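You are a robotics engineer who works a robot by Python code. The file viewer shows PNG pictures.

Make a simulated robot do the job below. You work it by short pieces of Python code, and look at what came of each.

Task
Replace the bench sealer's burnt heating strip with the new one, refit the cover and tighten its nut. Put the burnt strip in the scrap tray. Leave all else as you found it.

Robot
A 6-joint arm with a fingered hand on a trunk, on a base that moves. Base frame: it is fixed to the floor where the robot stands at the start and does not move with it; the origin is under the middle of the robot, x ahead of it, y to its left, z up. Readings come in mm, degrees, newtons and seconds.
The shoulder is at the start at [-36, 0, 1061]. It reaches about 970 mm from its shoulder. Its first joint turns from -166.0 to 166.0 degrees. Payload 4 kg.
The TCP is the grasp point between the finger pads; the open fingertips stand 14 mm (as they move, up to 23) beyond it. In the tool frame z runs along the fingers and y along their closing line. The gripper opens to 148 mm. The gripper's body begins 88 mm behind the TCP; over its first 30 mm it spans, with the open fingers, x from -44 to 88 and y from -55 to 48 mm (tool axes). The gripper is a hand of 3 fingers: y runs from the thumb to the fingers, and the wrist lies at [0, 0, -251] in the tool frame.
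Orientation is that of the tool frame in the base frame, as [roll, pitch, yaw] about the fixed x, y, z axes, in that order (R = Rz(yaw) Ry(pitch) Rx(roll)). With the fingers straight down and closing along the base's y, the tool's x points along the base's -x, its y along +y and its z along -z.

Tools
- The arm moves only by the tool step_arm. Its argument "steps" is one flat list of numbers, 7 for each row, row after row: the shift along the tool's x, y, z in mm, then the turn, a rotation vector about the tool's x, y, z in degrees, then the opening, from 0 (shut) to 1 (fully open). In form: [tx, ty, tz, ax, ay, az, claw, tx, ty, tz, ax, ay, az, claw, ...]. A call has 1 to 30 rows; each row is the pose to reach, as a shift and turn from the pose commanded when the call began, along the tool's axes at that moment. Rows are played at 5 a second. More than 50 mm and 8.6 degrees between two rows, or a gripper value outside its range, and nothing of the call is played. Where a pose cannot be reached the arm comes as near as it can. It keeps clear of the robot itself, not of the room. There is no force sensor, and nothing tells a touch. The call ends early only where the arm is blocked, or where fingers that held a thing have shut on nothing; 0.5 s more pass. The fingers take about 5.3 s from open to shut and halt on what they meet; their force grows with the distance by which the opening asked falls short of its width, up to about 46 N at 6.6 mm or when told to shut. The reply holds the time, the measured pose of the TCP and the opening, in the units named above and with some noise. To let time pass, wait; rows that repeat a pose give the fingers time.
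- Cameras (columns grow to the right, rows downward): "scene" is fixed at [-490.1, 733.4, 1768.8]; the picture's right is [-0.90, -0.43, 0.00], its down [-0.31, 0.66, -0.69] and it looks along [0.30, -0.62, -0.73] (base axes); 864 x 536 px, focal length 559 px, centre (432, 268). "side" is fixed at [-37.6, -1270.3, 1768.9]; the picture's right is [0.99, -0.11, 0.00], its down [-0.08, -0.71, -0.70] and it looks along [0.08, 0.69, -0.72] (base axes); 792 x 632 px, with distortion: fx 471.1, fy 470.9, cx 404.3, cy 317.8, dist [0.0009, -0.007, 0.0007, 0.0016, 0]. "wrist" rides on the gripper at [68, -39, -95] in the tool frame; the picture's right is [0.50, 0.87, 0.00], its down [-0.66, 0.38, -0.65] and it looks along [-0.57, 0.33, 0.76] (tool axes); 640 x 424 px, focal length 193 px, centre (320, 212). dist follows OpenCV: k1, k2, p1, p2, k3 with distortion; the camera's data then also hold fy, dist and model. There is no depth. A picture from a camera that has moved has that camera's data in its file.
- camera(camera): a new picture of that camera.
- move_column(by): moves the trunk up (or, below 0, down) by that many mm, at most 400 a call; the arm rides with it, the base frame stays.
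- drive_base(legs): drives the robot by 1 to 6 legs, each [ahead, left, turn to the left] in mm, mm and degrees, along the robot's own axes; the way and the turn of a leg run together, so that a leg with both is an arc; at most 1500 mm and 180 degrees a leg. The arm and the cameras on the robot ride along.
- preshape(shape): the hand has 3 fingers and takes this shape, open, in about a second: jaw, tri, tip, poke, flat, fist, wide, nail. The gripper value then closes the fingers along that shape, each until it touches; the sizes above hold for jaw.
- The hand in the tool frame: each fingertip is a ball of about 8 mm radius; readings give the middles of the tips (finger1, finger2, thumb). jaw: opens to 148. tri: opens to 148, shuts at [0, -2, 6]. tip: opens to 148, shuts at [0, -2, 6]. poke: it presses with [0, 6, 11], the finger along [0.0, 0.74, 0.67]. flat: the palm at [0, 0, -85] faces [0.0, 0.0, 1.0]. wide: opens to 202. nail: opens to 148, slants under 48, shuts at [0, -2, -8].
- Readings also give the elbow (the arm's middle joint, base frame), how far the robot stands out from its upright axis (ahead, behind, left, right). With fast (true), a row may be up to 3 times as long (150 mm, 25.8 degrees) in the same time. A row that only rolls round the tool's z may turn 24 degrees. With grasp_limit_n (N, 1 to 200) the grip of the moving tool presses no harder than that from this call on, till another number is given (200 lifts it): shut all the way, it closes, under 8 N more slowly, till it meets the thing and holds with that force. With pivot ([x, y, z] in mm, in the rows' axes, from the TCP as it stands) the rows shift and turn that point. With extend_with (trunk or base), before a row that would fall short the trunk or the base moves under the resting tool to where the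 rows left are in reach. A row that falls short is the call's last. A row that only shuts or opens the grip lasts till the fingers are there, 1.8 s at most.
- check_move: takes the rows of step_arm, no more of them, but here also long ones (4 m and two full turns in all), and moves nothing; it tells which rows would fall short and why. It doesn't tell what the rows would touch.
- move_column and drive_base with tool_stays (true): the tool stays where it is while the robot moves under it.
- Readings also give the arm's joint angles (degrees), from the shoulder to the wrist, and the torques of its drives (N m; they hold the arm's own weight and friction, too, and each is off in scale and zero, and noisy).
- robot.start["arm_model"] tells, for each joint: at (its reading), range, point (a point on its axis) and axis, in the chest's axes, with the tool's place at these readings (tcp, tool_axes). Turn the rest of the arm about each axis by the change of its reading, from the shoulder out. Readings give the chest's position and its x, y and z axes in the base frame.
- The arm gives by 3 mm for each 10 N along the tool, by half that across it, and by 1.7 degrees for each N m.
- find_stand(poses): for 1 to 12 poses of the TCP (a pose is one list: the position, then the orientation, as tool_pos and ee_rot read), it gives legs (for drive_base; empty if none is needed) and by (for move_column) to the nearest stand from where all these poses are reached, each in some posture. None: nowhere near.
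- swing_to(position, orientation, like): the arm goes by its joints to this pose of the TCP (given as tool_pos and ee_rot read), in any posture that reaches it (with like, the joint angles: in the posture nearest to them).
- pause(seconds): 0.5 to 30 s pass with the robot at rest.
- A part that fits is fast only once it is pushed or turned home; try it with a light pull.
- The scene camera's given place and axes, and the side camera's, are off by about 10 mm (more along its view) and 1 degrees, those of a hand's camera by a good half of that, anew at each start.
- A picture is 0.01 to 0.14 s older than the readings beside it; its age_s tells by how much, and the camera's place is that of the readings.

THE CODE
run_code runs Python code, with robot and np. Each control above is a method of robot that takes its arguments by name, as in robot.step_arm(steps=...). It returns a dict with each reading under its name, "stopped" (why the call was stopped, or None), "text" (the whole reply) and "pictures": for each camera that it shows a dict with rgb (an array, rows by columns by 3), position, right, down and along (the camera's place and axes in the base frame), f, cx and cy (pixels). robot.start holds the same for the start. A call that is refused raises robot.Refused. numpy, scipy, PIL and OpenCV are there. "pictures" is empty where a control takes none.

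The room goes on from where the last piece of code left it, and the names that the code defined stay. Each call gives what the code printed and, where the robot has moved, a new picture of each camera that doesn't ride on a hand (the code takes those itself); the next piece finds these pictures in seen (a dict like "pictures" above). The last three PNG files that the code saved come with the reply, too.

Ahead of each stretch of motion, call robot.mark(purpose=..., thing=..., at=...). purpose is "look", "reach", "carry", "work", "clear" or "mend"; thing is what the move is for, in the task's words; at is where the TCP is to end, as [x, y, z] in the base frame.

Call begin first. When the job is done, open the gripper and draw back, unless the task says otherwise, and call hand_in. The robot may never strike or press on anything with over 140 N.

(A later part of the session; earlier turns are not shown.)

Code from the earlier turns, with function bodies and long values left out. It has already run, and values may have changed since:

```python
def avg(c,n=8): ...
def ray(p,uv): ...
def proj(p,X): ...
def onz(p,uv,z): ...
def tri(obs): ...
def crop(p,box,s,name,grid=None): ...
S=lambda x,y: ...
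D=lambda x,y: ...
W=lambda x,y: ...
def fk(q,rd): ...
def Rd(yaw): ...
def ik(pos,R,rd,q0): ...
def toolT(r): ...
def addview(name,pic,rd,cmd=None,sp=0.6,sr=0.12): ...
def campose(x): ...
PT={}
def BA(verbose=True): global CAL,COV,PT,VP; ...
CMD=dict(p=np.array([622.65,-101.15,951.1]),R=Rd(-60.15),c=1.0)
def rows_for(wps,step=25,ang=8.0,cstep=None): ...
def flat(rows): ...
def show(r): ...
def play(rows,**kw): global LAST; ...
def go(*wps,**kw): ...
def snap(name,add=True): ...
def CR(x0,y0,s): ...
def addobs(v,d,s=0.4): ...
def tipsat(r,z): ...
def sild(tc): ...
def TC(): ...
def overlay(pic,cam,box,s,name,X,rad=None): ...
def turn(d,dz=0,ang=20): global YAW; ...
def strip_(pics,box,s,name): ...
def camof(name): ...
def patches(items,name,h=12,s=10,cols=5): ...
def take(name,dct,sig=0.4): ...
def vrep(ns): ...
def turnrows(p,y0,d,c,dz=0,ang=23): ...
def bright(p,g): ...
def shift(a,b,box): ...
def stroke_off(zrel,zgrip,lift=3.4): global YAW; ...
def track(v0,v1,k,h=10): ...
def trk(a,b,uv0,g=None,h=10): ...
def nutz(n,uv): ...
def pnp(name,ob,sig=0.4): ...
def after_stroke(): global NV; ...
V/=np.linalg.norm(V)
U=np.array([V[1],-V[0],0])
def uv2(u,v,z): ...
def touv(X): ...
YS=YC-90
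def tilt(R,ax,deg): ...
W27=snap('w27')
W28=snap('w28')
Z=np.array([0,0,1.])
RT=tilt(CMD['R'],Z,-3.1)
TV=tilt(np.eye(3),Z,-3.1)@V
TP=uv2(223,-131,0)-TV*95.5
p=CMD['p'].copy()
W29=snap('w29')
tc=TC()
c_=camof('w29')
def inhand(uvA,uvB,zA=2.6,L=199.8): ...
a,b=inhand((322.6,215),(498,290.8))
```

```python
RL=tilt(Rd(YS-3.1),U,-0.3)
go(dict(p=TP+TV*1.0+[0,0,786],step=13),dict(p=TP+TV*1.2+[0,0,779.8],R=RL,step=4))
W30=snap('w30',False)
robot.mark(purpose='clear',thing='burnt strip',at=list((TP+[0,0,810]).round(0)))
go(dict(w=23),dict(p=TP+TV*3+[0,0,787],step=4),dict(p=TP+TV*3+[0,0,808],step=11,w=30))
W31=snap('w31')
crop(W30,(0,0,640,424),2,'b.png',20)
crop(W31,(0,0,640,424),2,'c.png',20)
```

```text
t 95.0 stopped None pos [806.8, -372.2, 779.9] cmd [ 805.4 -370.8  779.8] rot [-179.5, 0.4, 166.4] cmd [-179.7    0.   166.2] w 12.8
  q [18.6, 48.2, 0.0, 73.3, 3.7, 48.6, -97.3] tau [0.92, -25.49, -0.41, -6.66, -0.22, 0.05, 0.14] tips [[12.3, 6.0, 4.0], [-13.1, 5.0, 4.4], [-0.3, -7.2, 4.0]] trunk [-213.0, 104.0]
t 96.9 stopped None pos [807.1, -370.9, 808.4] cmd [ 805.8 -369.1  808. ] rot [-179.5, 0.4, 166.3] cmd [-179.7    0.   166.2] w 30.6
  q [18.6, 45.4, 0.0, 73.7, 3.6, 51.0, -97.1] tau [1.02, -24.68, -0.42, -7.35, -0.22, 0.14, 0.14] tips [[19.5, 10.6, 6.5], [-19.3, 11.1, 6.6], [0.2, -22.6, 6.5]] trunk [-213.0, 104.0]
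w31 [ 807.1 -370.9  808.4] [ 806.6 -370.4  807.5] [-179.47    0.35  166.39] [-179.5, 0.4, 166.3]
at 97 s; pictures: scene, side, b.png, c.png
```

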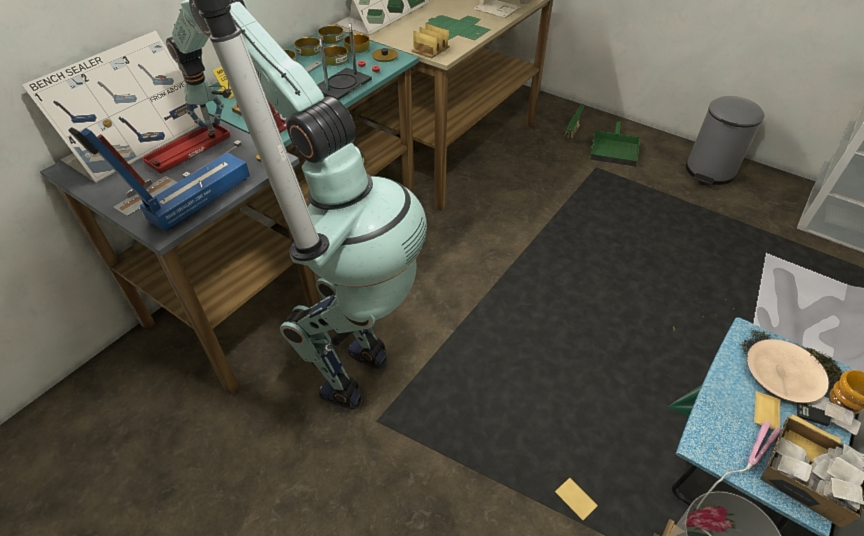

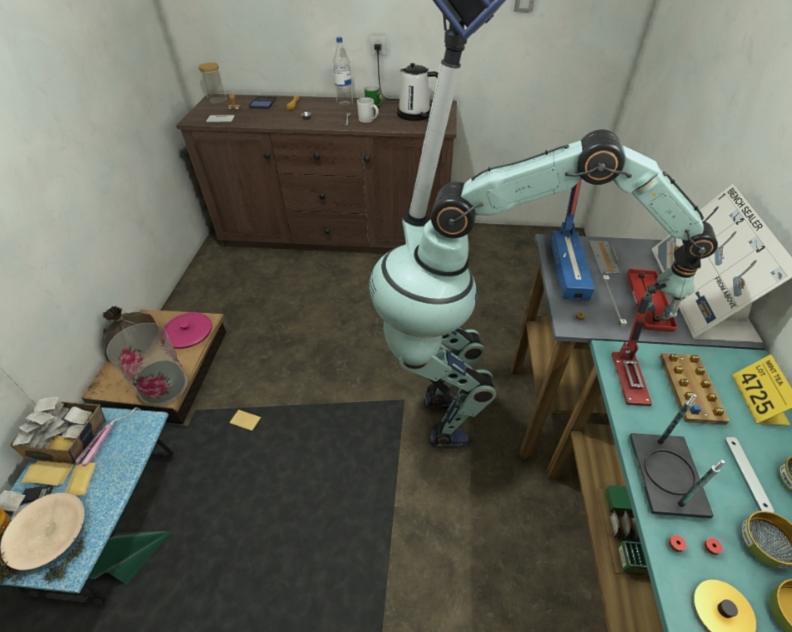

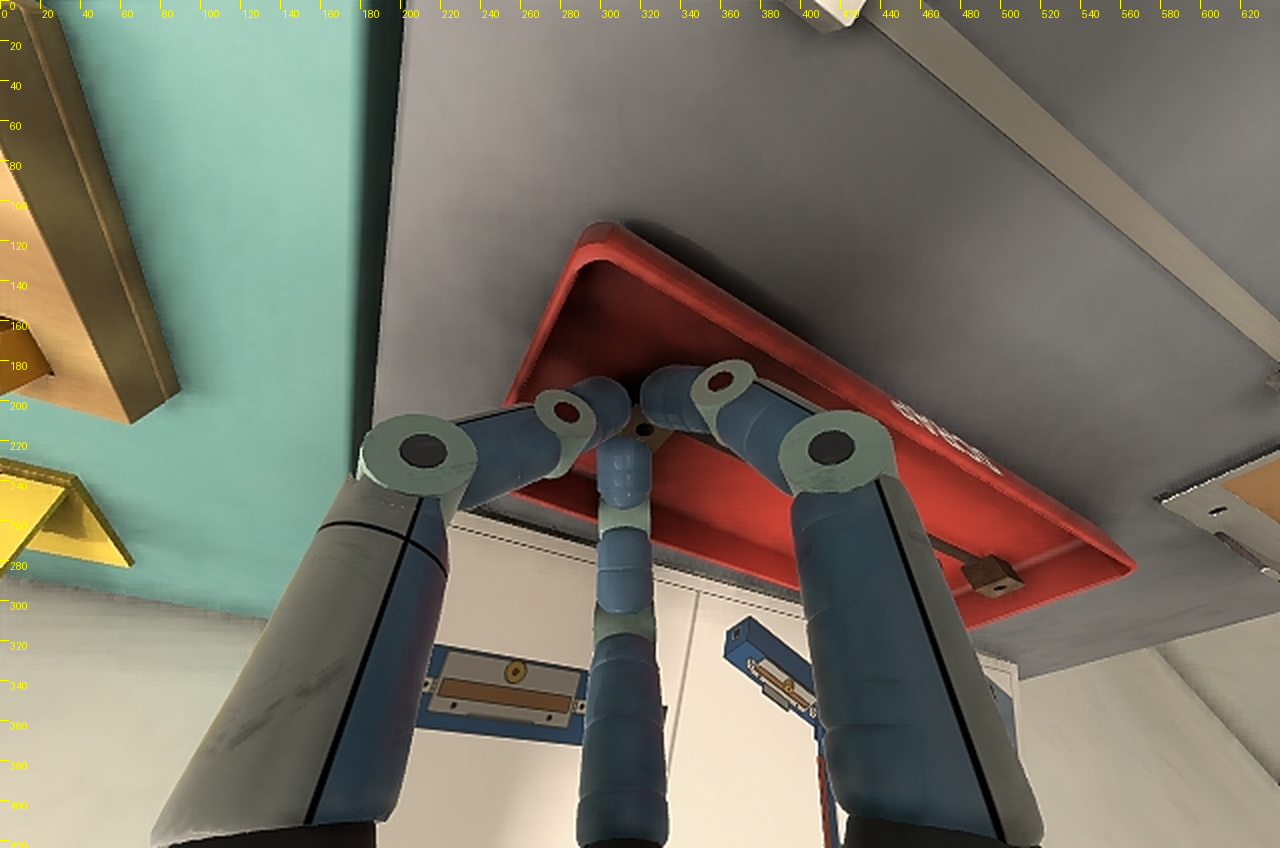

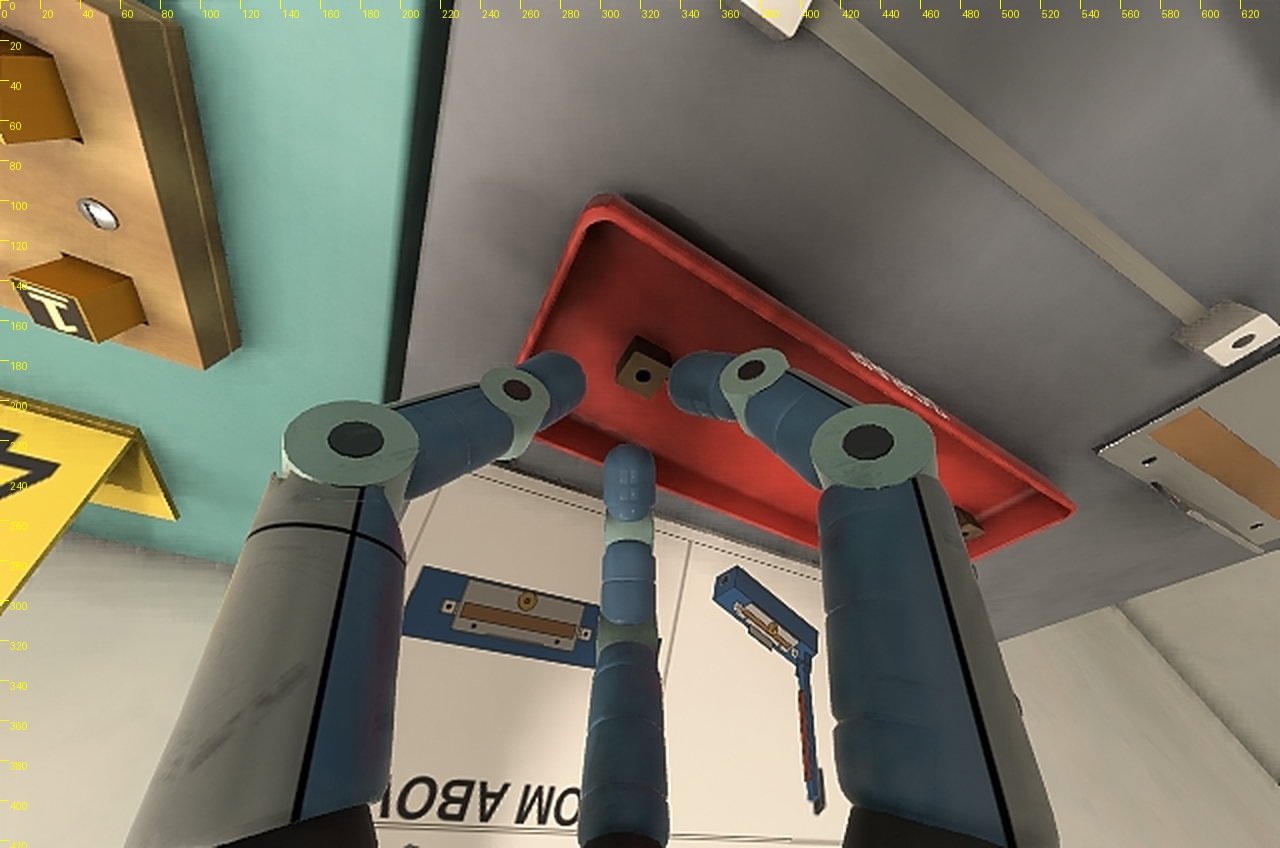

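```python
ND=PT['newB']-PT['newA'];ND[2]=0;ND/=np.linalg.norm(ND);YN=np.degrees(np.arctan2(ND[1],ND[0]))+90-0.1
GN=PT['newA']-4.5*ND;GN[2]=0;print(YN,GN)
robot.mark(purpose='reach',thing='new strip',at=list((GN+[0,0,775]).round(0)))
OFFS=np.array([1.0,-0.8,0])
go(dict(p=CMD['p']+[-25,0,5],step=26),dict(p=GN-OFFS+[12,0,808],yaw=YN,step=25,w=32),dict(p=GN-OFFS+[0,0,793],step=20))
W32=snap('w32')
crop(W32,(0,0,640,424),2,'c.png',20)
crop(W32,(290,165,350,225),14,'b.png',5)
print(proj(camof('w32'),PT['newA']))
```

```text
171.28411821869818 [ 704.70659668 -369.95450958    0.        ]
t 98.3 stopped None pos [706.1, -369.7, 792.3] cmd [ 703.7 -369.2  793. ] rot [180.0, 0.0, 171.4] cmd [180.    0.  171.3] w 31.3
  q [22.3, 35.9, 0.0, 98.2, 6.5, 36.8, -108.7] tau [0.89, -21.15, -0.35, -6.07, -0.22, 0.2, 0.14] tips [[21.2, 12.2, 6.2], [-20.9, 10.4, 5.9], [0.2, -22.6, 6.5]] trunk [-213.0, 104.0]
w32 [ 706.1 -369.7  792.3] [ 704.  -370.3  792.4] [1.7998e+02 1.0000e-02 1.7138e+02] [180.0, 0.0, 171.4]
[320.79482971 197.02137463]
at 98 s; pictures: scene, side, c.png, b.png
```

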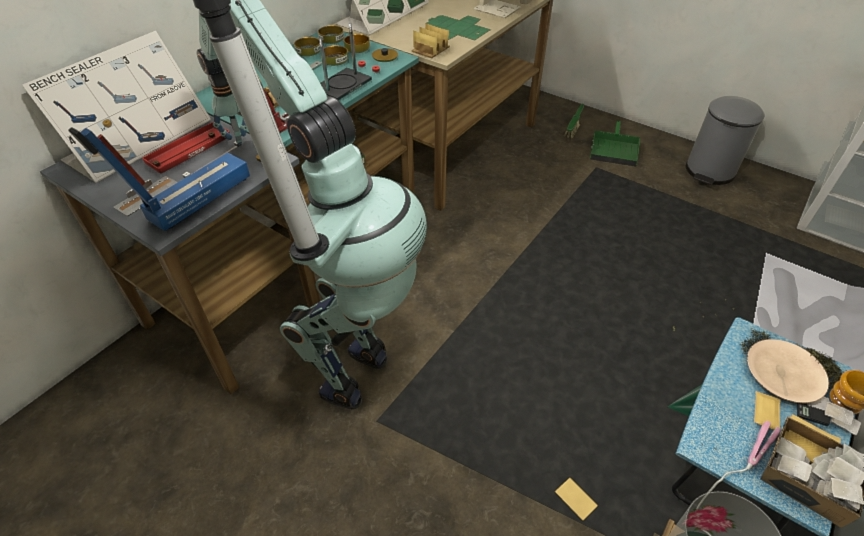

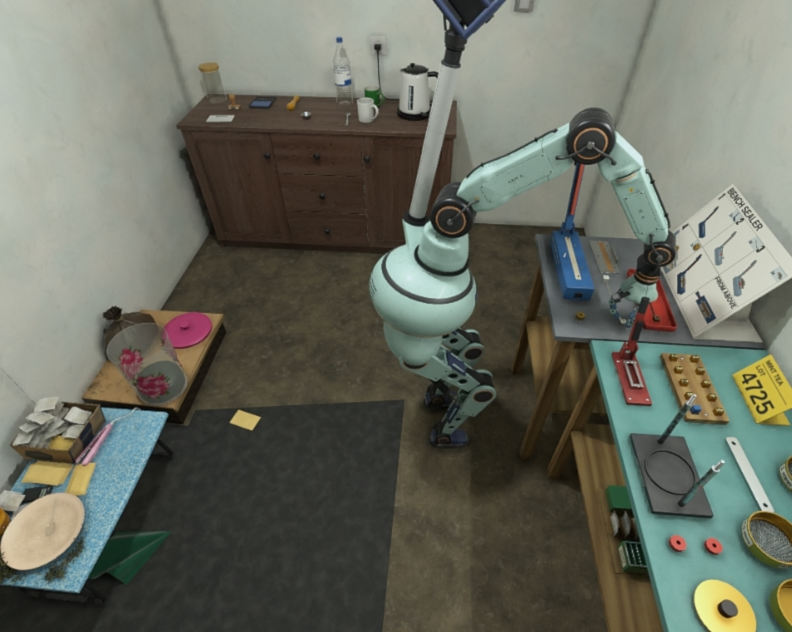

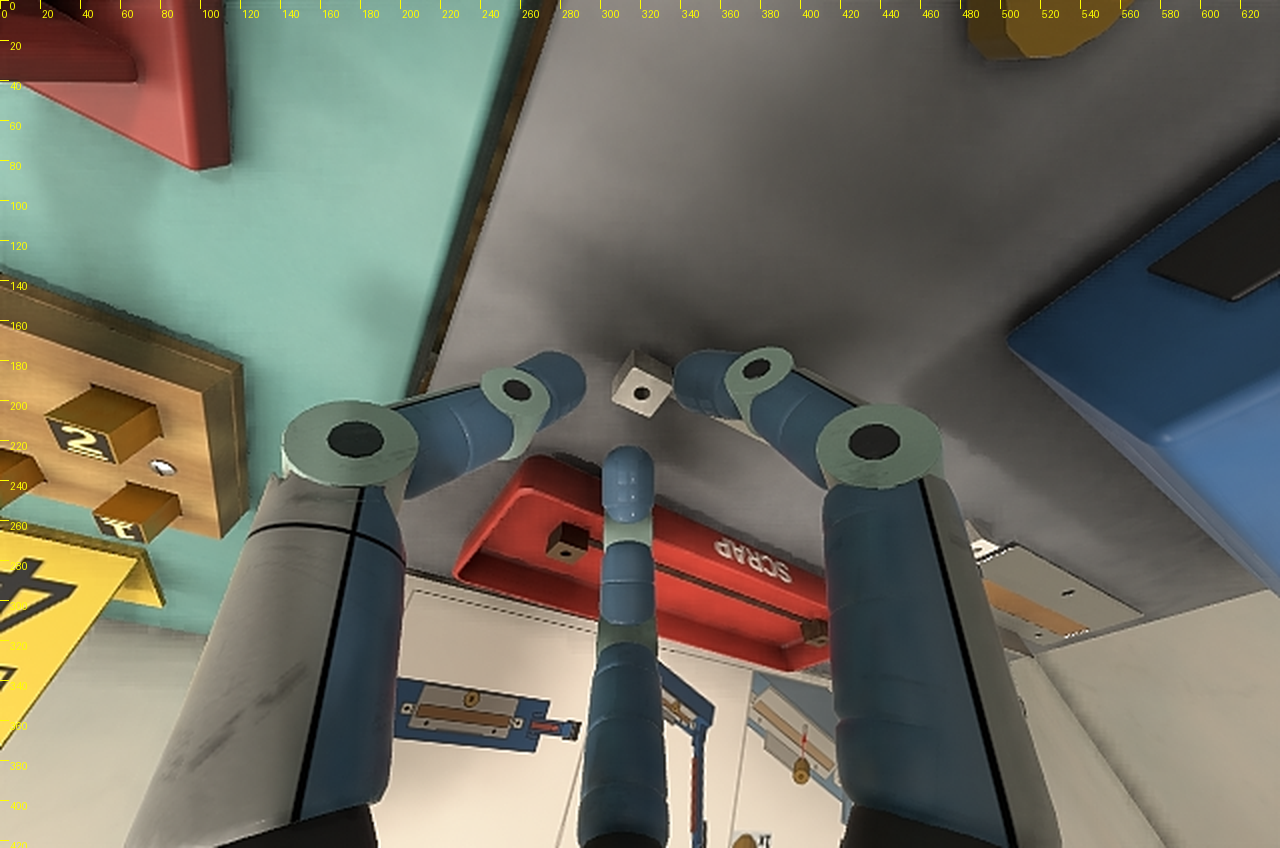

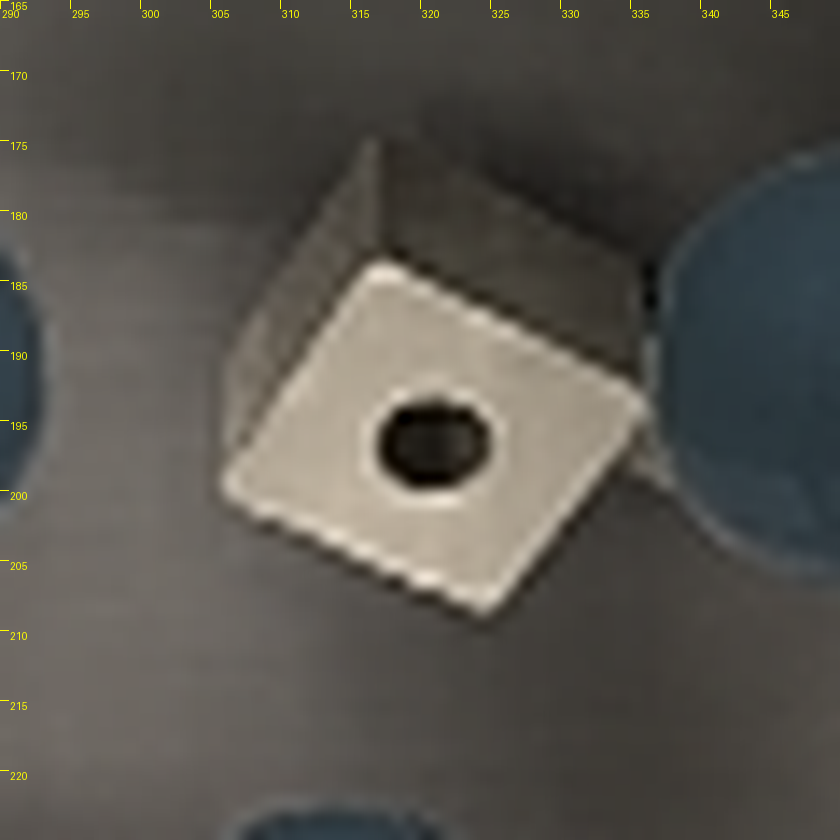

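```python
p=CMD['p']+[-0.4,0,0]
go(dict(p=np.r_[p[:2],780],step=13),dict(p=np.r_[p[:2],774.8],step=6),dict(w=0))
W33=snap('w33')
robot.mark(purpose='carry',thing='new strip',at=list(uv2(0,-105,831).round(0)))
go(dict(p=CMD['p']+[0,0,6],step=6),dict(p=CMD['p']+[0,0,30],step=12))
W34=snap('w34')
crop(W34,(240,140,560,340),4,'a.png',20)
strip_([W33,W34],(300,185,350,235),12,'b.png')
strip_([W33,W34],(470,260,520,310),12,'c.png')
```

```text
t 101.0 stopped None pos [704.7, -370.2, 774.1] cmd [ 703.3 -369.2  774.8] rot [180.0, -0.1, 171.4] cmd [180.    0.  171.3] w 9.9
  q [22.2, 37.9, 0.0, 98.1, 6.7, 35.0, -108.9] tau [1.05, -21.79, -0.41, -5.88, -0.13, 0.12, 0.09] tips [[13.3, 4.8, 4.5], [-11.7, 3.5, 3.8], [-0.3, -2.3, 1.5]] trunk [-213.0, 104.0]
w33 [ 704.7 -370.2  774.1] [ 704.2 -370.6  774.1] [ 1.7991e+02 -1.5000e-01  1.7135e+02] [180.0, -0.1, 171.4]
t 102.1 stopped None pos [703.8, -372.2, 804.6] cmd [ 703.3 -369.2  804.8] rot [-179.9, 0.0, 171.3] cmd [180.    0.  171.3] w 9.9
  q [22.4, 34.5, 0.0, 98.4, 6.2, 38.1, -108.5] tau [1.0, -20.78, -0.46, -6.27, -0.2, 0.16, 0.15] tips [[13.3, 4.8, 4.5], [-11.7, 3.5, 3.8], [0.2, -1.9, 1.7]] trunk [-213.0, 104.0]
w34 [ 703.8 -372.2  804.6] [ 705.4 -370.8  803.4] [-1.7997e+02 -1.0000e-02  1.7137e+02] [-179.9, 0.0, 171.3]
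at 102 s; pictures: scene, side, a.png, b.png, c.png
```

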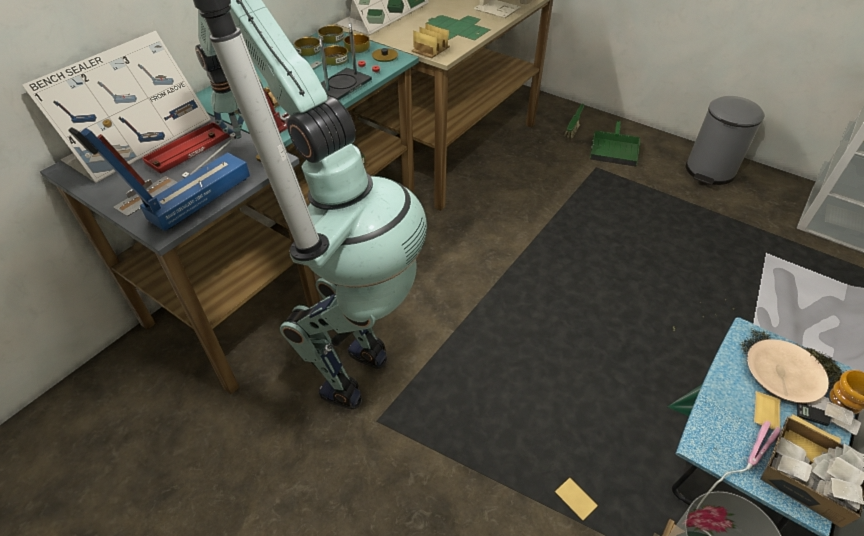

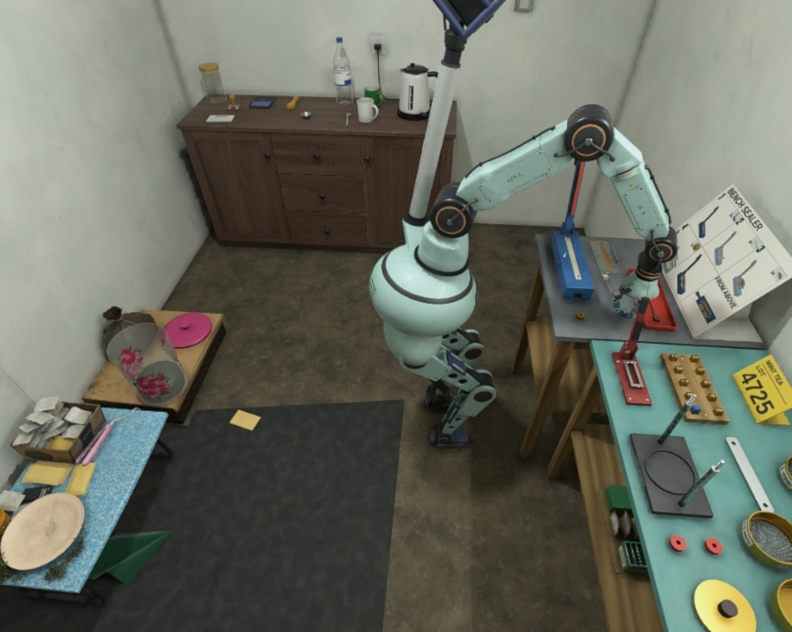

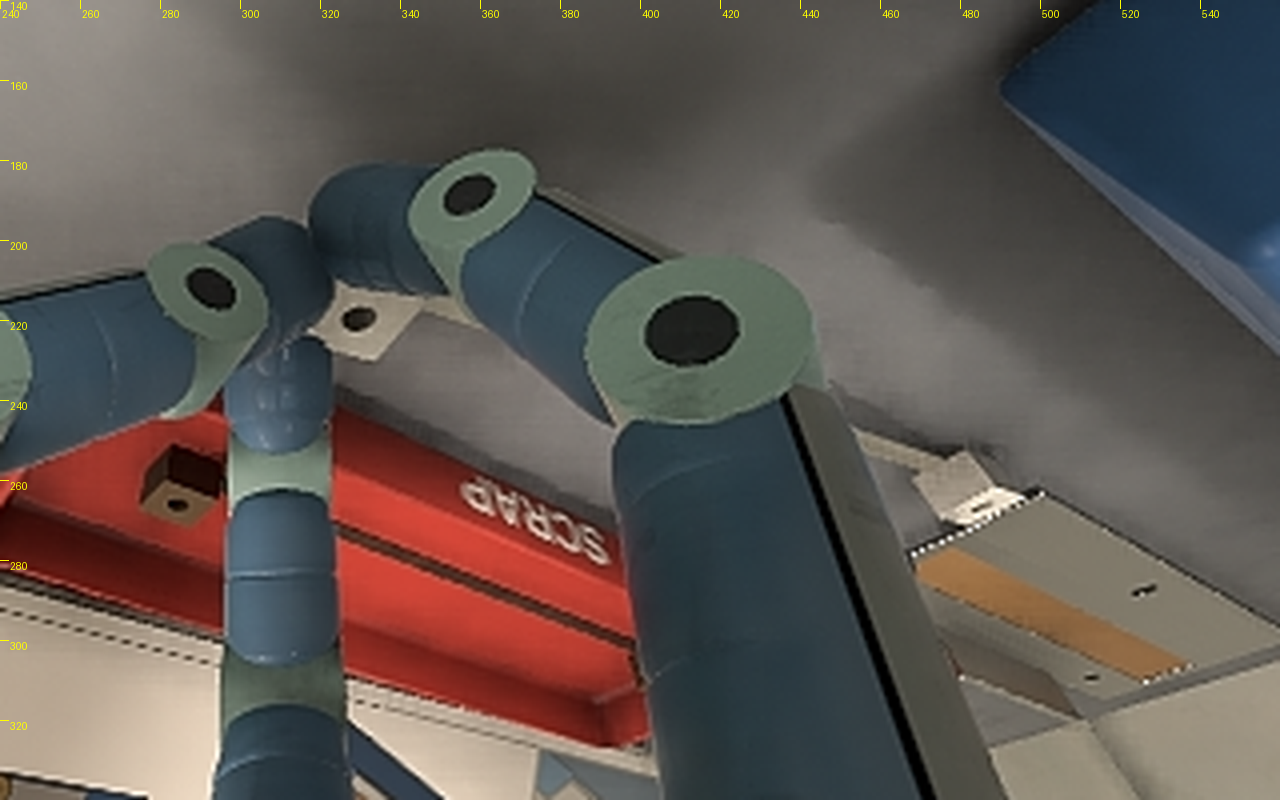

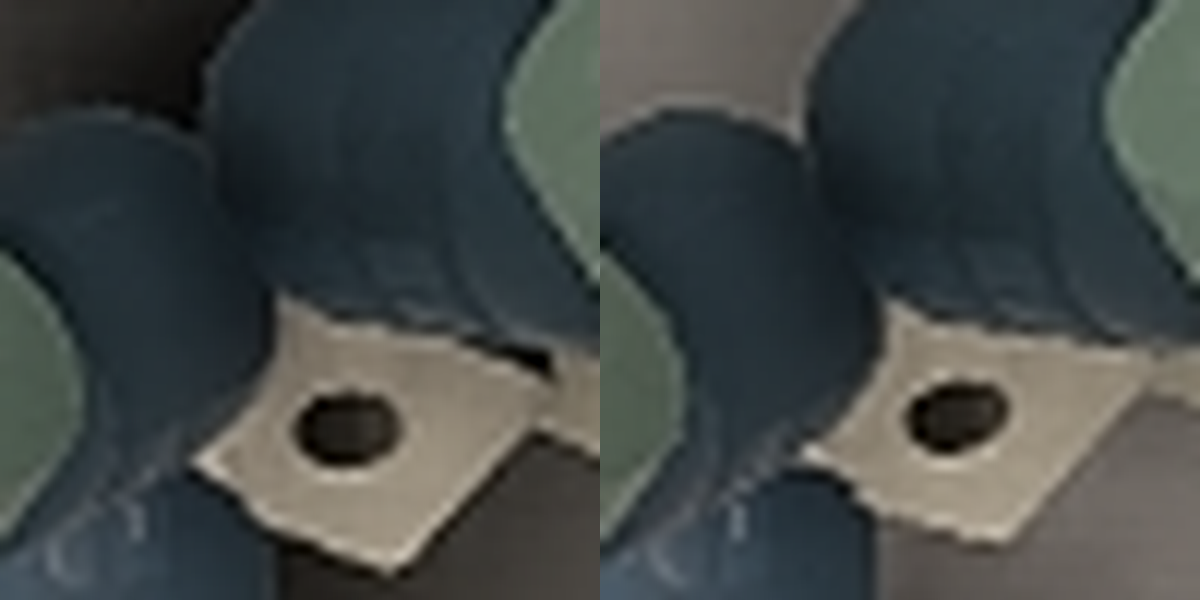

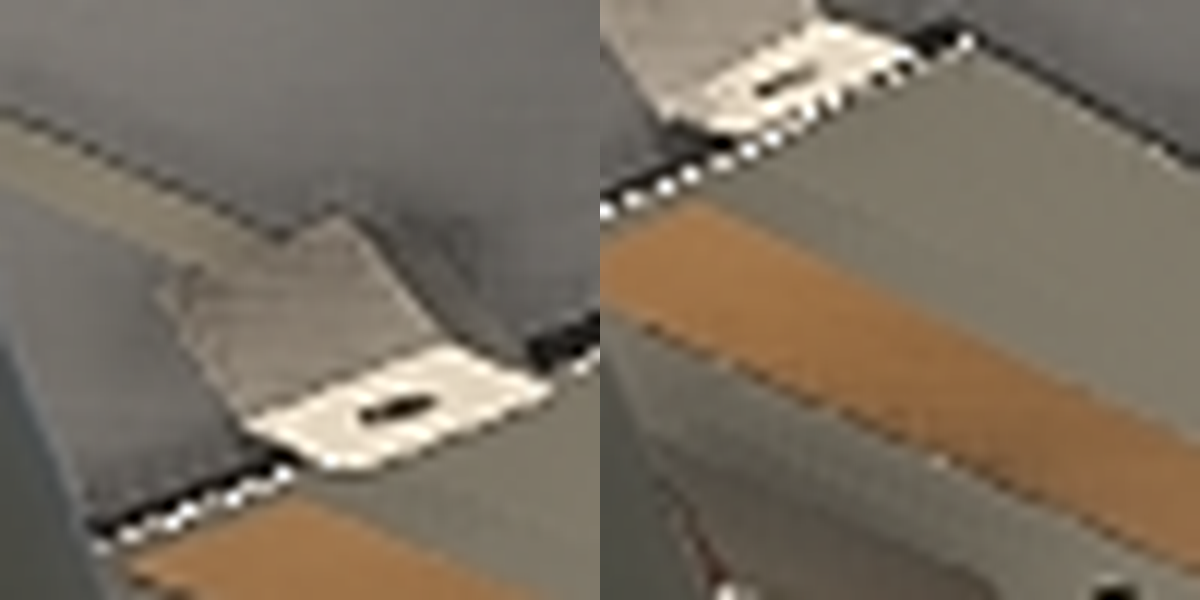

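```python
print(inhand((329,220.7),(502.9,294),zA=-0.5))
robot.mark(purpose='mend',thing='new strip',at=list((GN+ND*13+[0,0,775]).round(0)))
p=CMD['p'].copy()
go(dict(p=np.r_[p[:2],781],step=12),dict(p=np.r_[p[:2],775.4],step=6),dict(w=32),dict(p=np.r_[p[:2],775.4]+ND*12.5,step=7))
W35=snap('w35')
crop(W35,(240,140,560,340),4,'a.png',20)
strip_([W35],(285,180,345,240),12,'b.png')
```

```text
(array([ 0.4948151 , 10.08336627, -0.5       ]), array([ -0.39088107, 209.85926918,   2.47391324]))
t 104.2 stopped None pos [706.5, -359.1, 774.9] cmd [ 705.2 -356.8  775.4] rot [-179.9, 0.0, 171.4] cmd [180.    0.  171.3] w 32.5
  q [20.8, 37.5, 0.0, 98.7, 6.2, 34.6, -107.1] tau [1.33, -21.71, -0.36, -5.49, -0.11, 0.08, 0.09] tips [[21.2, 11.8, 5.9], [-21.2, 11.7, 5.5], [0.0, -24.1, 6.1]] trunk [-213.0, 104.0]
w35 [ 706.5 -359.1  774.9] [ 708.6 -358.2  775.4] [-1.7997e+02 -7.0000e-02  1.7137e+02] [-179.9, 0.0, 171.4]
at 104 s; pictures: scene, side, a.png, b.png
```

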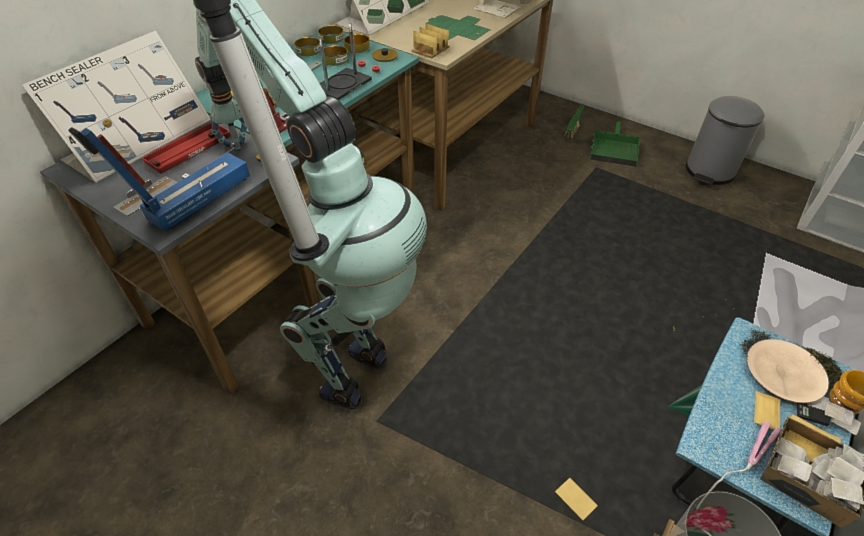

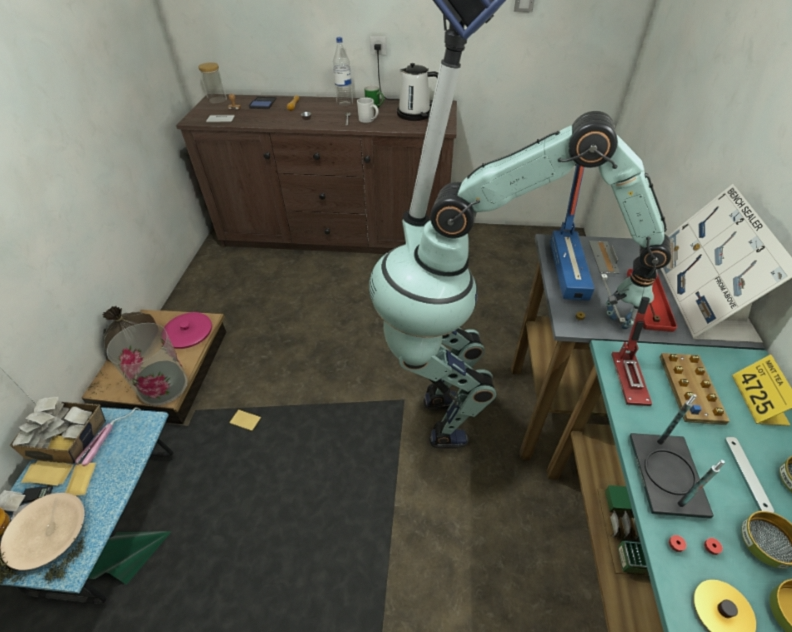

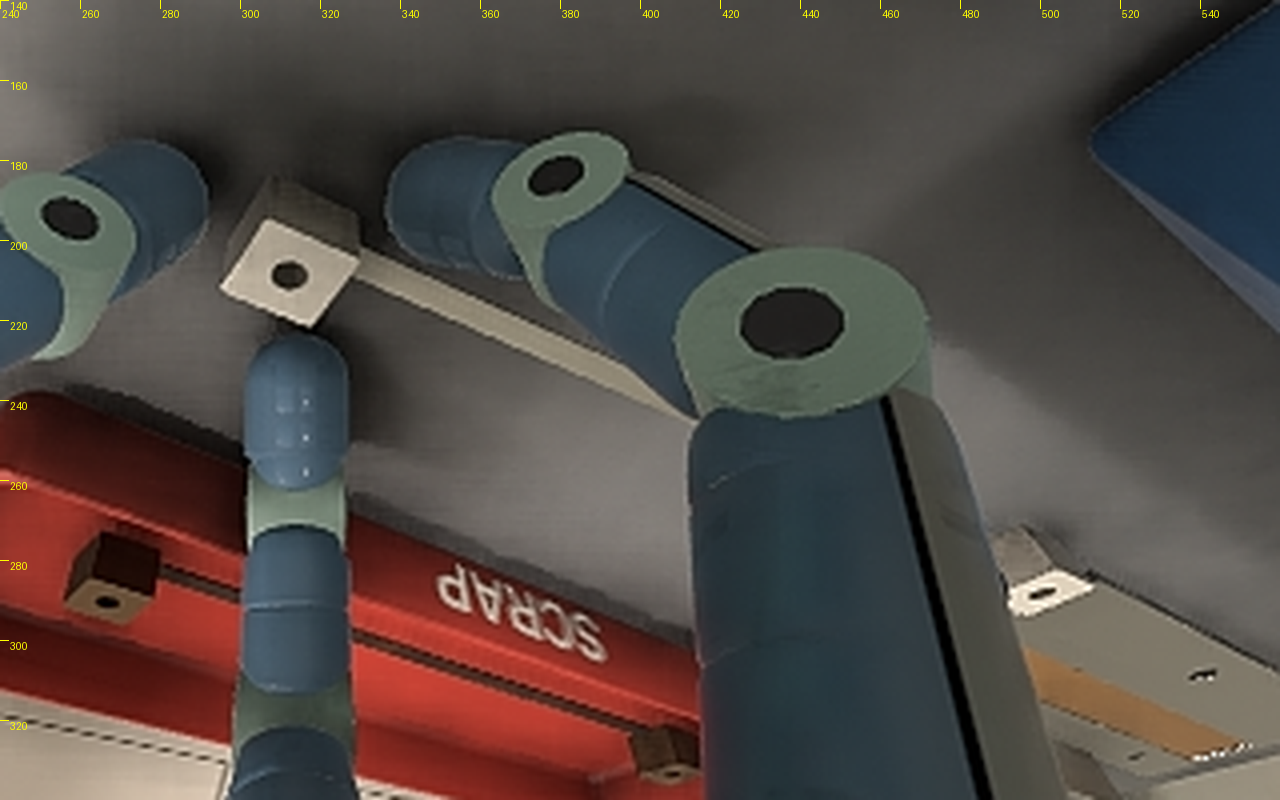

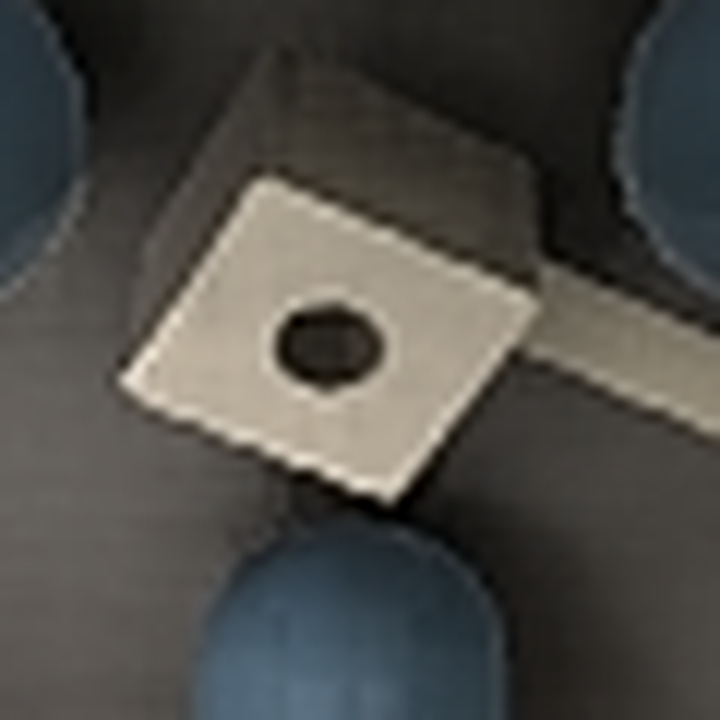

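```python
a,b=inhand((312.4,208.8),(500.5,288.3),zA=2.7);print(a,b)
p=CMD['p']+CMD['R']@np.array([a[0],a[1]+4.0,0.6])
go(dict(p=p),dict(w=0))
W36=snap('w36')
crop(W36,(240,140,560,340),4,'a.png',20)
strip_([W35,W36],(285,180,345,240),11,'b.png')
```

```text
[ 1.32590159 -2.0433546   2.7       ] [  4.22551265 197.73527237   3.0639508 ]
t 105.9 stopped None pos [705.8, -357.3, 774.1] cmd [ 704.2 -354.7  774.8] rot [180.0, -0.1, 171.3] cmd [180.    0.  171.3] w 14.7
  q [20.6, 37.4, 0.0, 99.1, 6.3, 34.4, -107.1] tau [1.07, -21.91, -0.3, -5.45, -0.09, 0.08, 0.06] tips [[13.1, 2.6, 3.5], [-11.7, 3.2, 2.4], [-0.7, -6.2, 0.8]] trunk [-213.0, 104.0]
w36 [ 705.8 -357.3  774.1] [ 706.4 -355.8  774.8] [ 1.7986e+02 -1.0000e-01  1.7138e+02] [180.0, -0.1, 171.3]
at 106 s; pictures: scene, side, a.png, b.png
```

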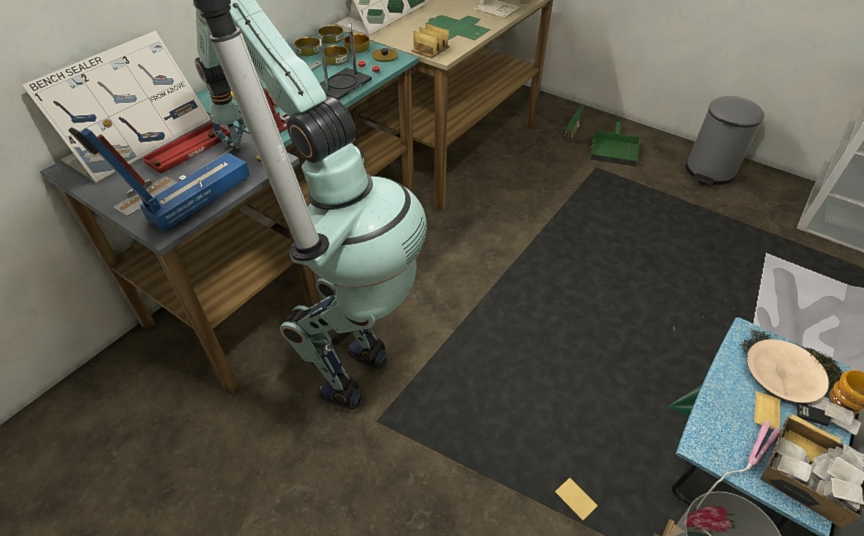

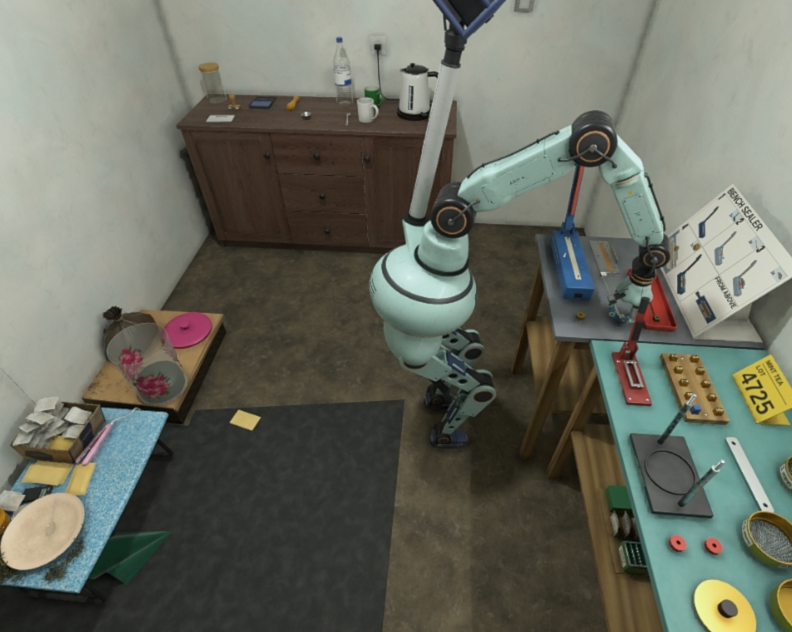

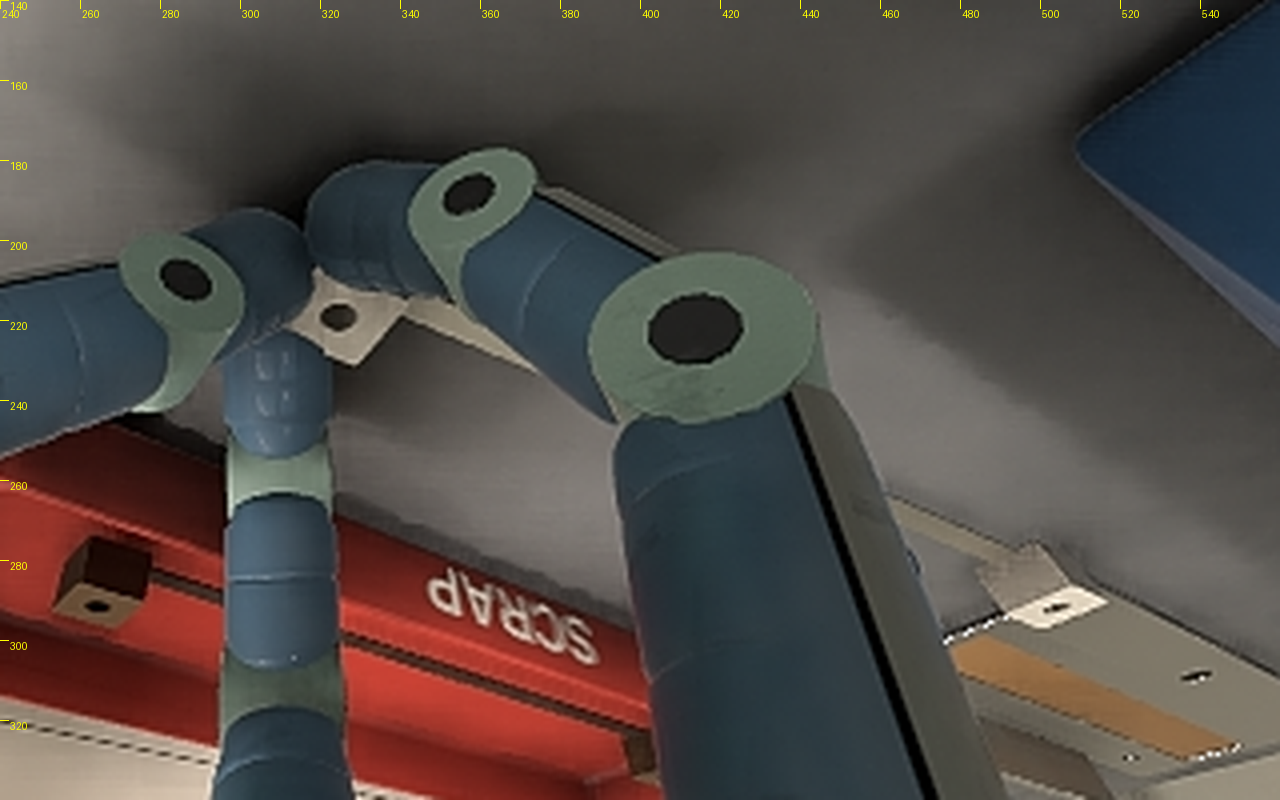

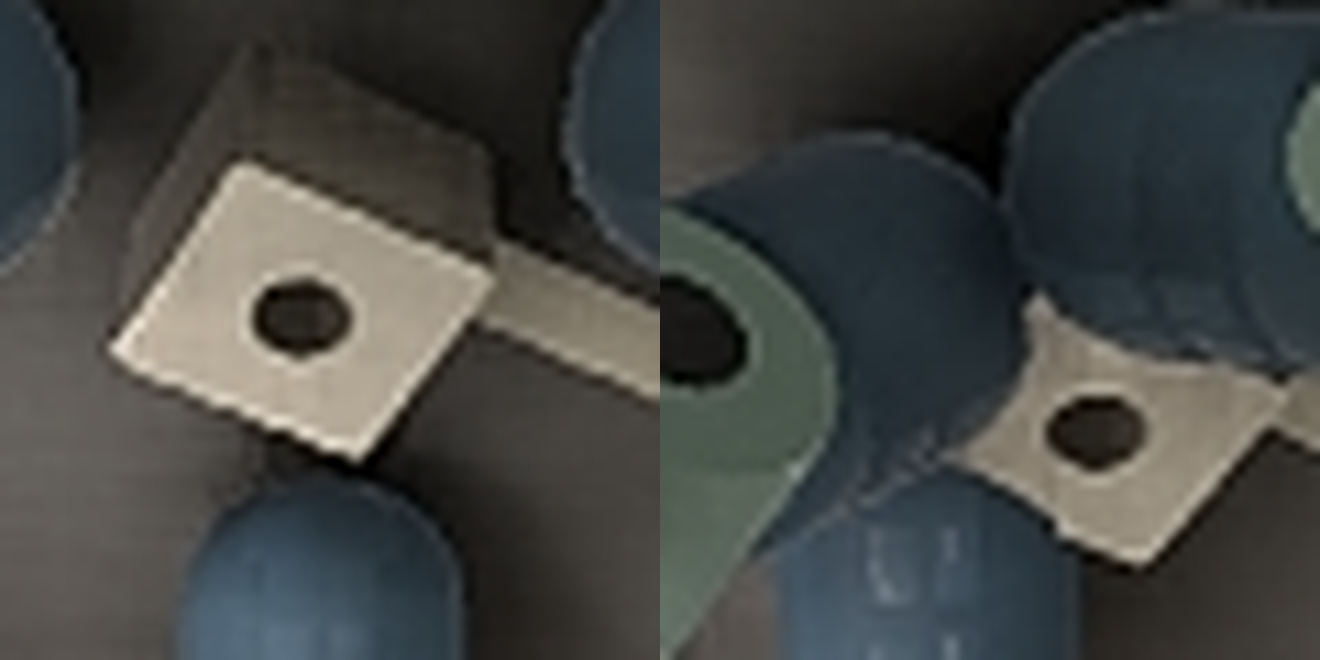

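```python
robot.mark(purpose='carry',thing='new strip',at=list(uv2(0,-106,831).round(0)))
go(dict(p=CMD['p']+[0,0,4],step=4),dict(p=CMD['p']+[0,0,22],step=6))
W37=snap('w37')
crop(W37,(240,140,560,340),4,'a.png',20)
strip_([W36,W37],(465,255,525,315),11,'b.png')
```

```text
t 107.2 stopped None pos [705.2, -356.0, 796.8] cmd [ 704.2 -354.7  796.8] rot [-179.9, -0.1, 171.4] cmd [180.    0.  171.3] w 14.7
  q [20.7, 34.9, 0.0, 99.3, 5.9, 36.6, -106.8] tau [0.91, -21.51, -0.28, -5.64, -0.17, 0.16, 0.14] tips [[12.1, 3.5, 3.8], [-12.1, 5.2, 4.1], [-0.1, -5.0, 1.8]] trunk [-213.0, 104.0]
w37 [ 705.2 -356.   796.8] [ 706.6 -356.6  796.2] [ 1.8000e+02 -8.0000e-02  1.7133e+02] [-179.9, -0.1, 171.4]
at 107 s; pictures: scene, side, a.png, b.png
```

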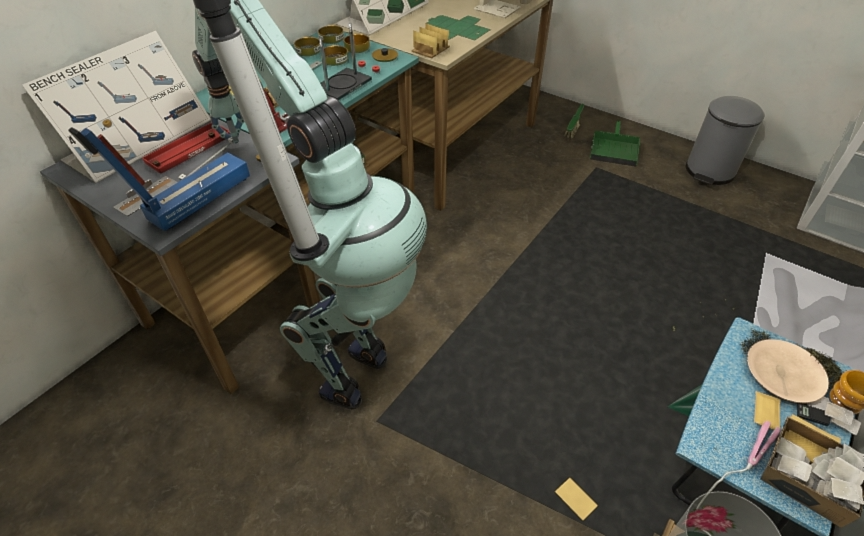

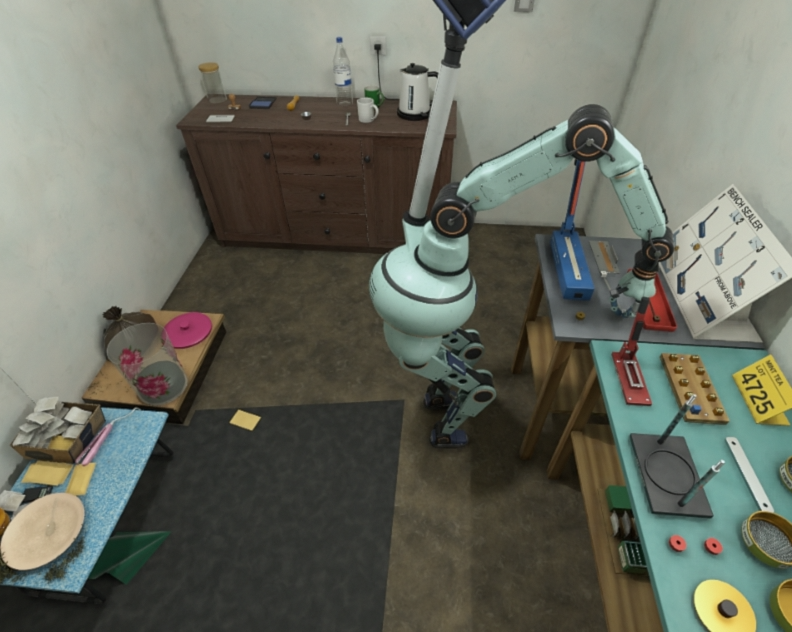

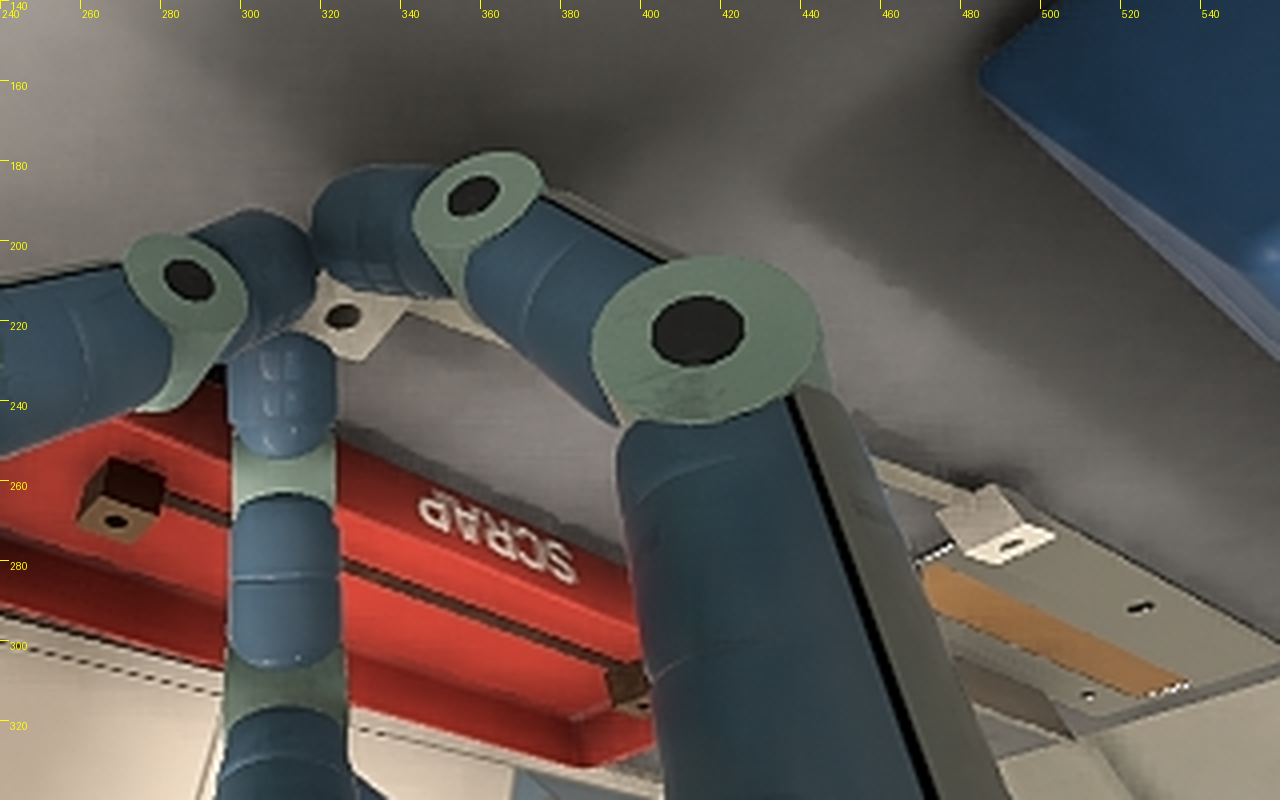

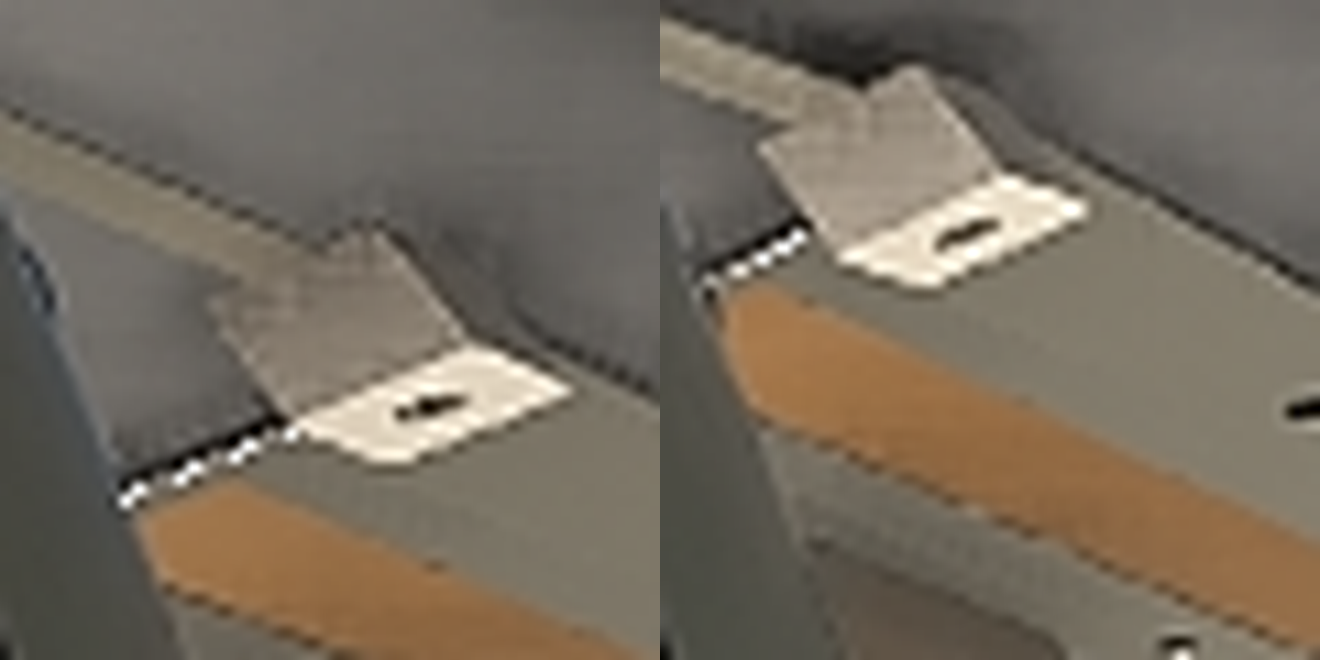

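```python
c_=camof('w37');a,b=inhand((325.8,219),(493,276.3),zA=0);print(a,b,touv(c_['tp']+c_['tR']@a),touv(c_['tp']+c_['tR']@b))
go(dict(p=CMD['p']+[0,0,30],R=tilt(CMD['R'],U,4.5),step=8))
W38=snap('w38')
crop(W38,(240,140,560,340),4,'a.png',20)
strip_([W37,W38],(465,250,525,310),11,'b.png')
```

```text
[0.33368096 7.90561552 0.        ] [  2.80794294 206.79842412  18.85652976] [ 116.83362654 -221.52160401  796.49862645] [107.11043899 -22.86720527 777.47418203]
t 108.4 stopped None pos [705.1, -356.1, 827.5] cmd [ 704.2 -354.7  826.8] rot [175.7, 0.3, 171.3] cmd [175.5   0.2 171.3] w 13.5
  q [23.1, 32.1, 0.0, 98.7, 12.4, 41.5, -113.7] tau [1.39, -21.2, -0.46, -6.37, -0.11, 0.2, 0.11] tips [[12.1, 5.4, 4.1], [-12.1, 5.2, 4.1], [0.2, -5.3, 1.9]] trunk [-213.0, 104.0]
w38 [ 705.1 -356.1  827.5] [ 705.2 -355.1  826.6] [175.62   0.28 171.25] [175.7, 0.3, 171.3]
at 108 s; pictures: scene, side, a.png, b.png
```

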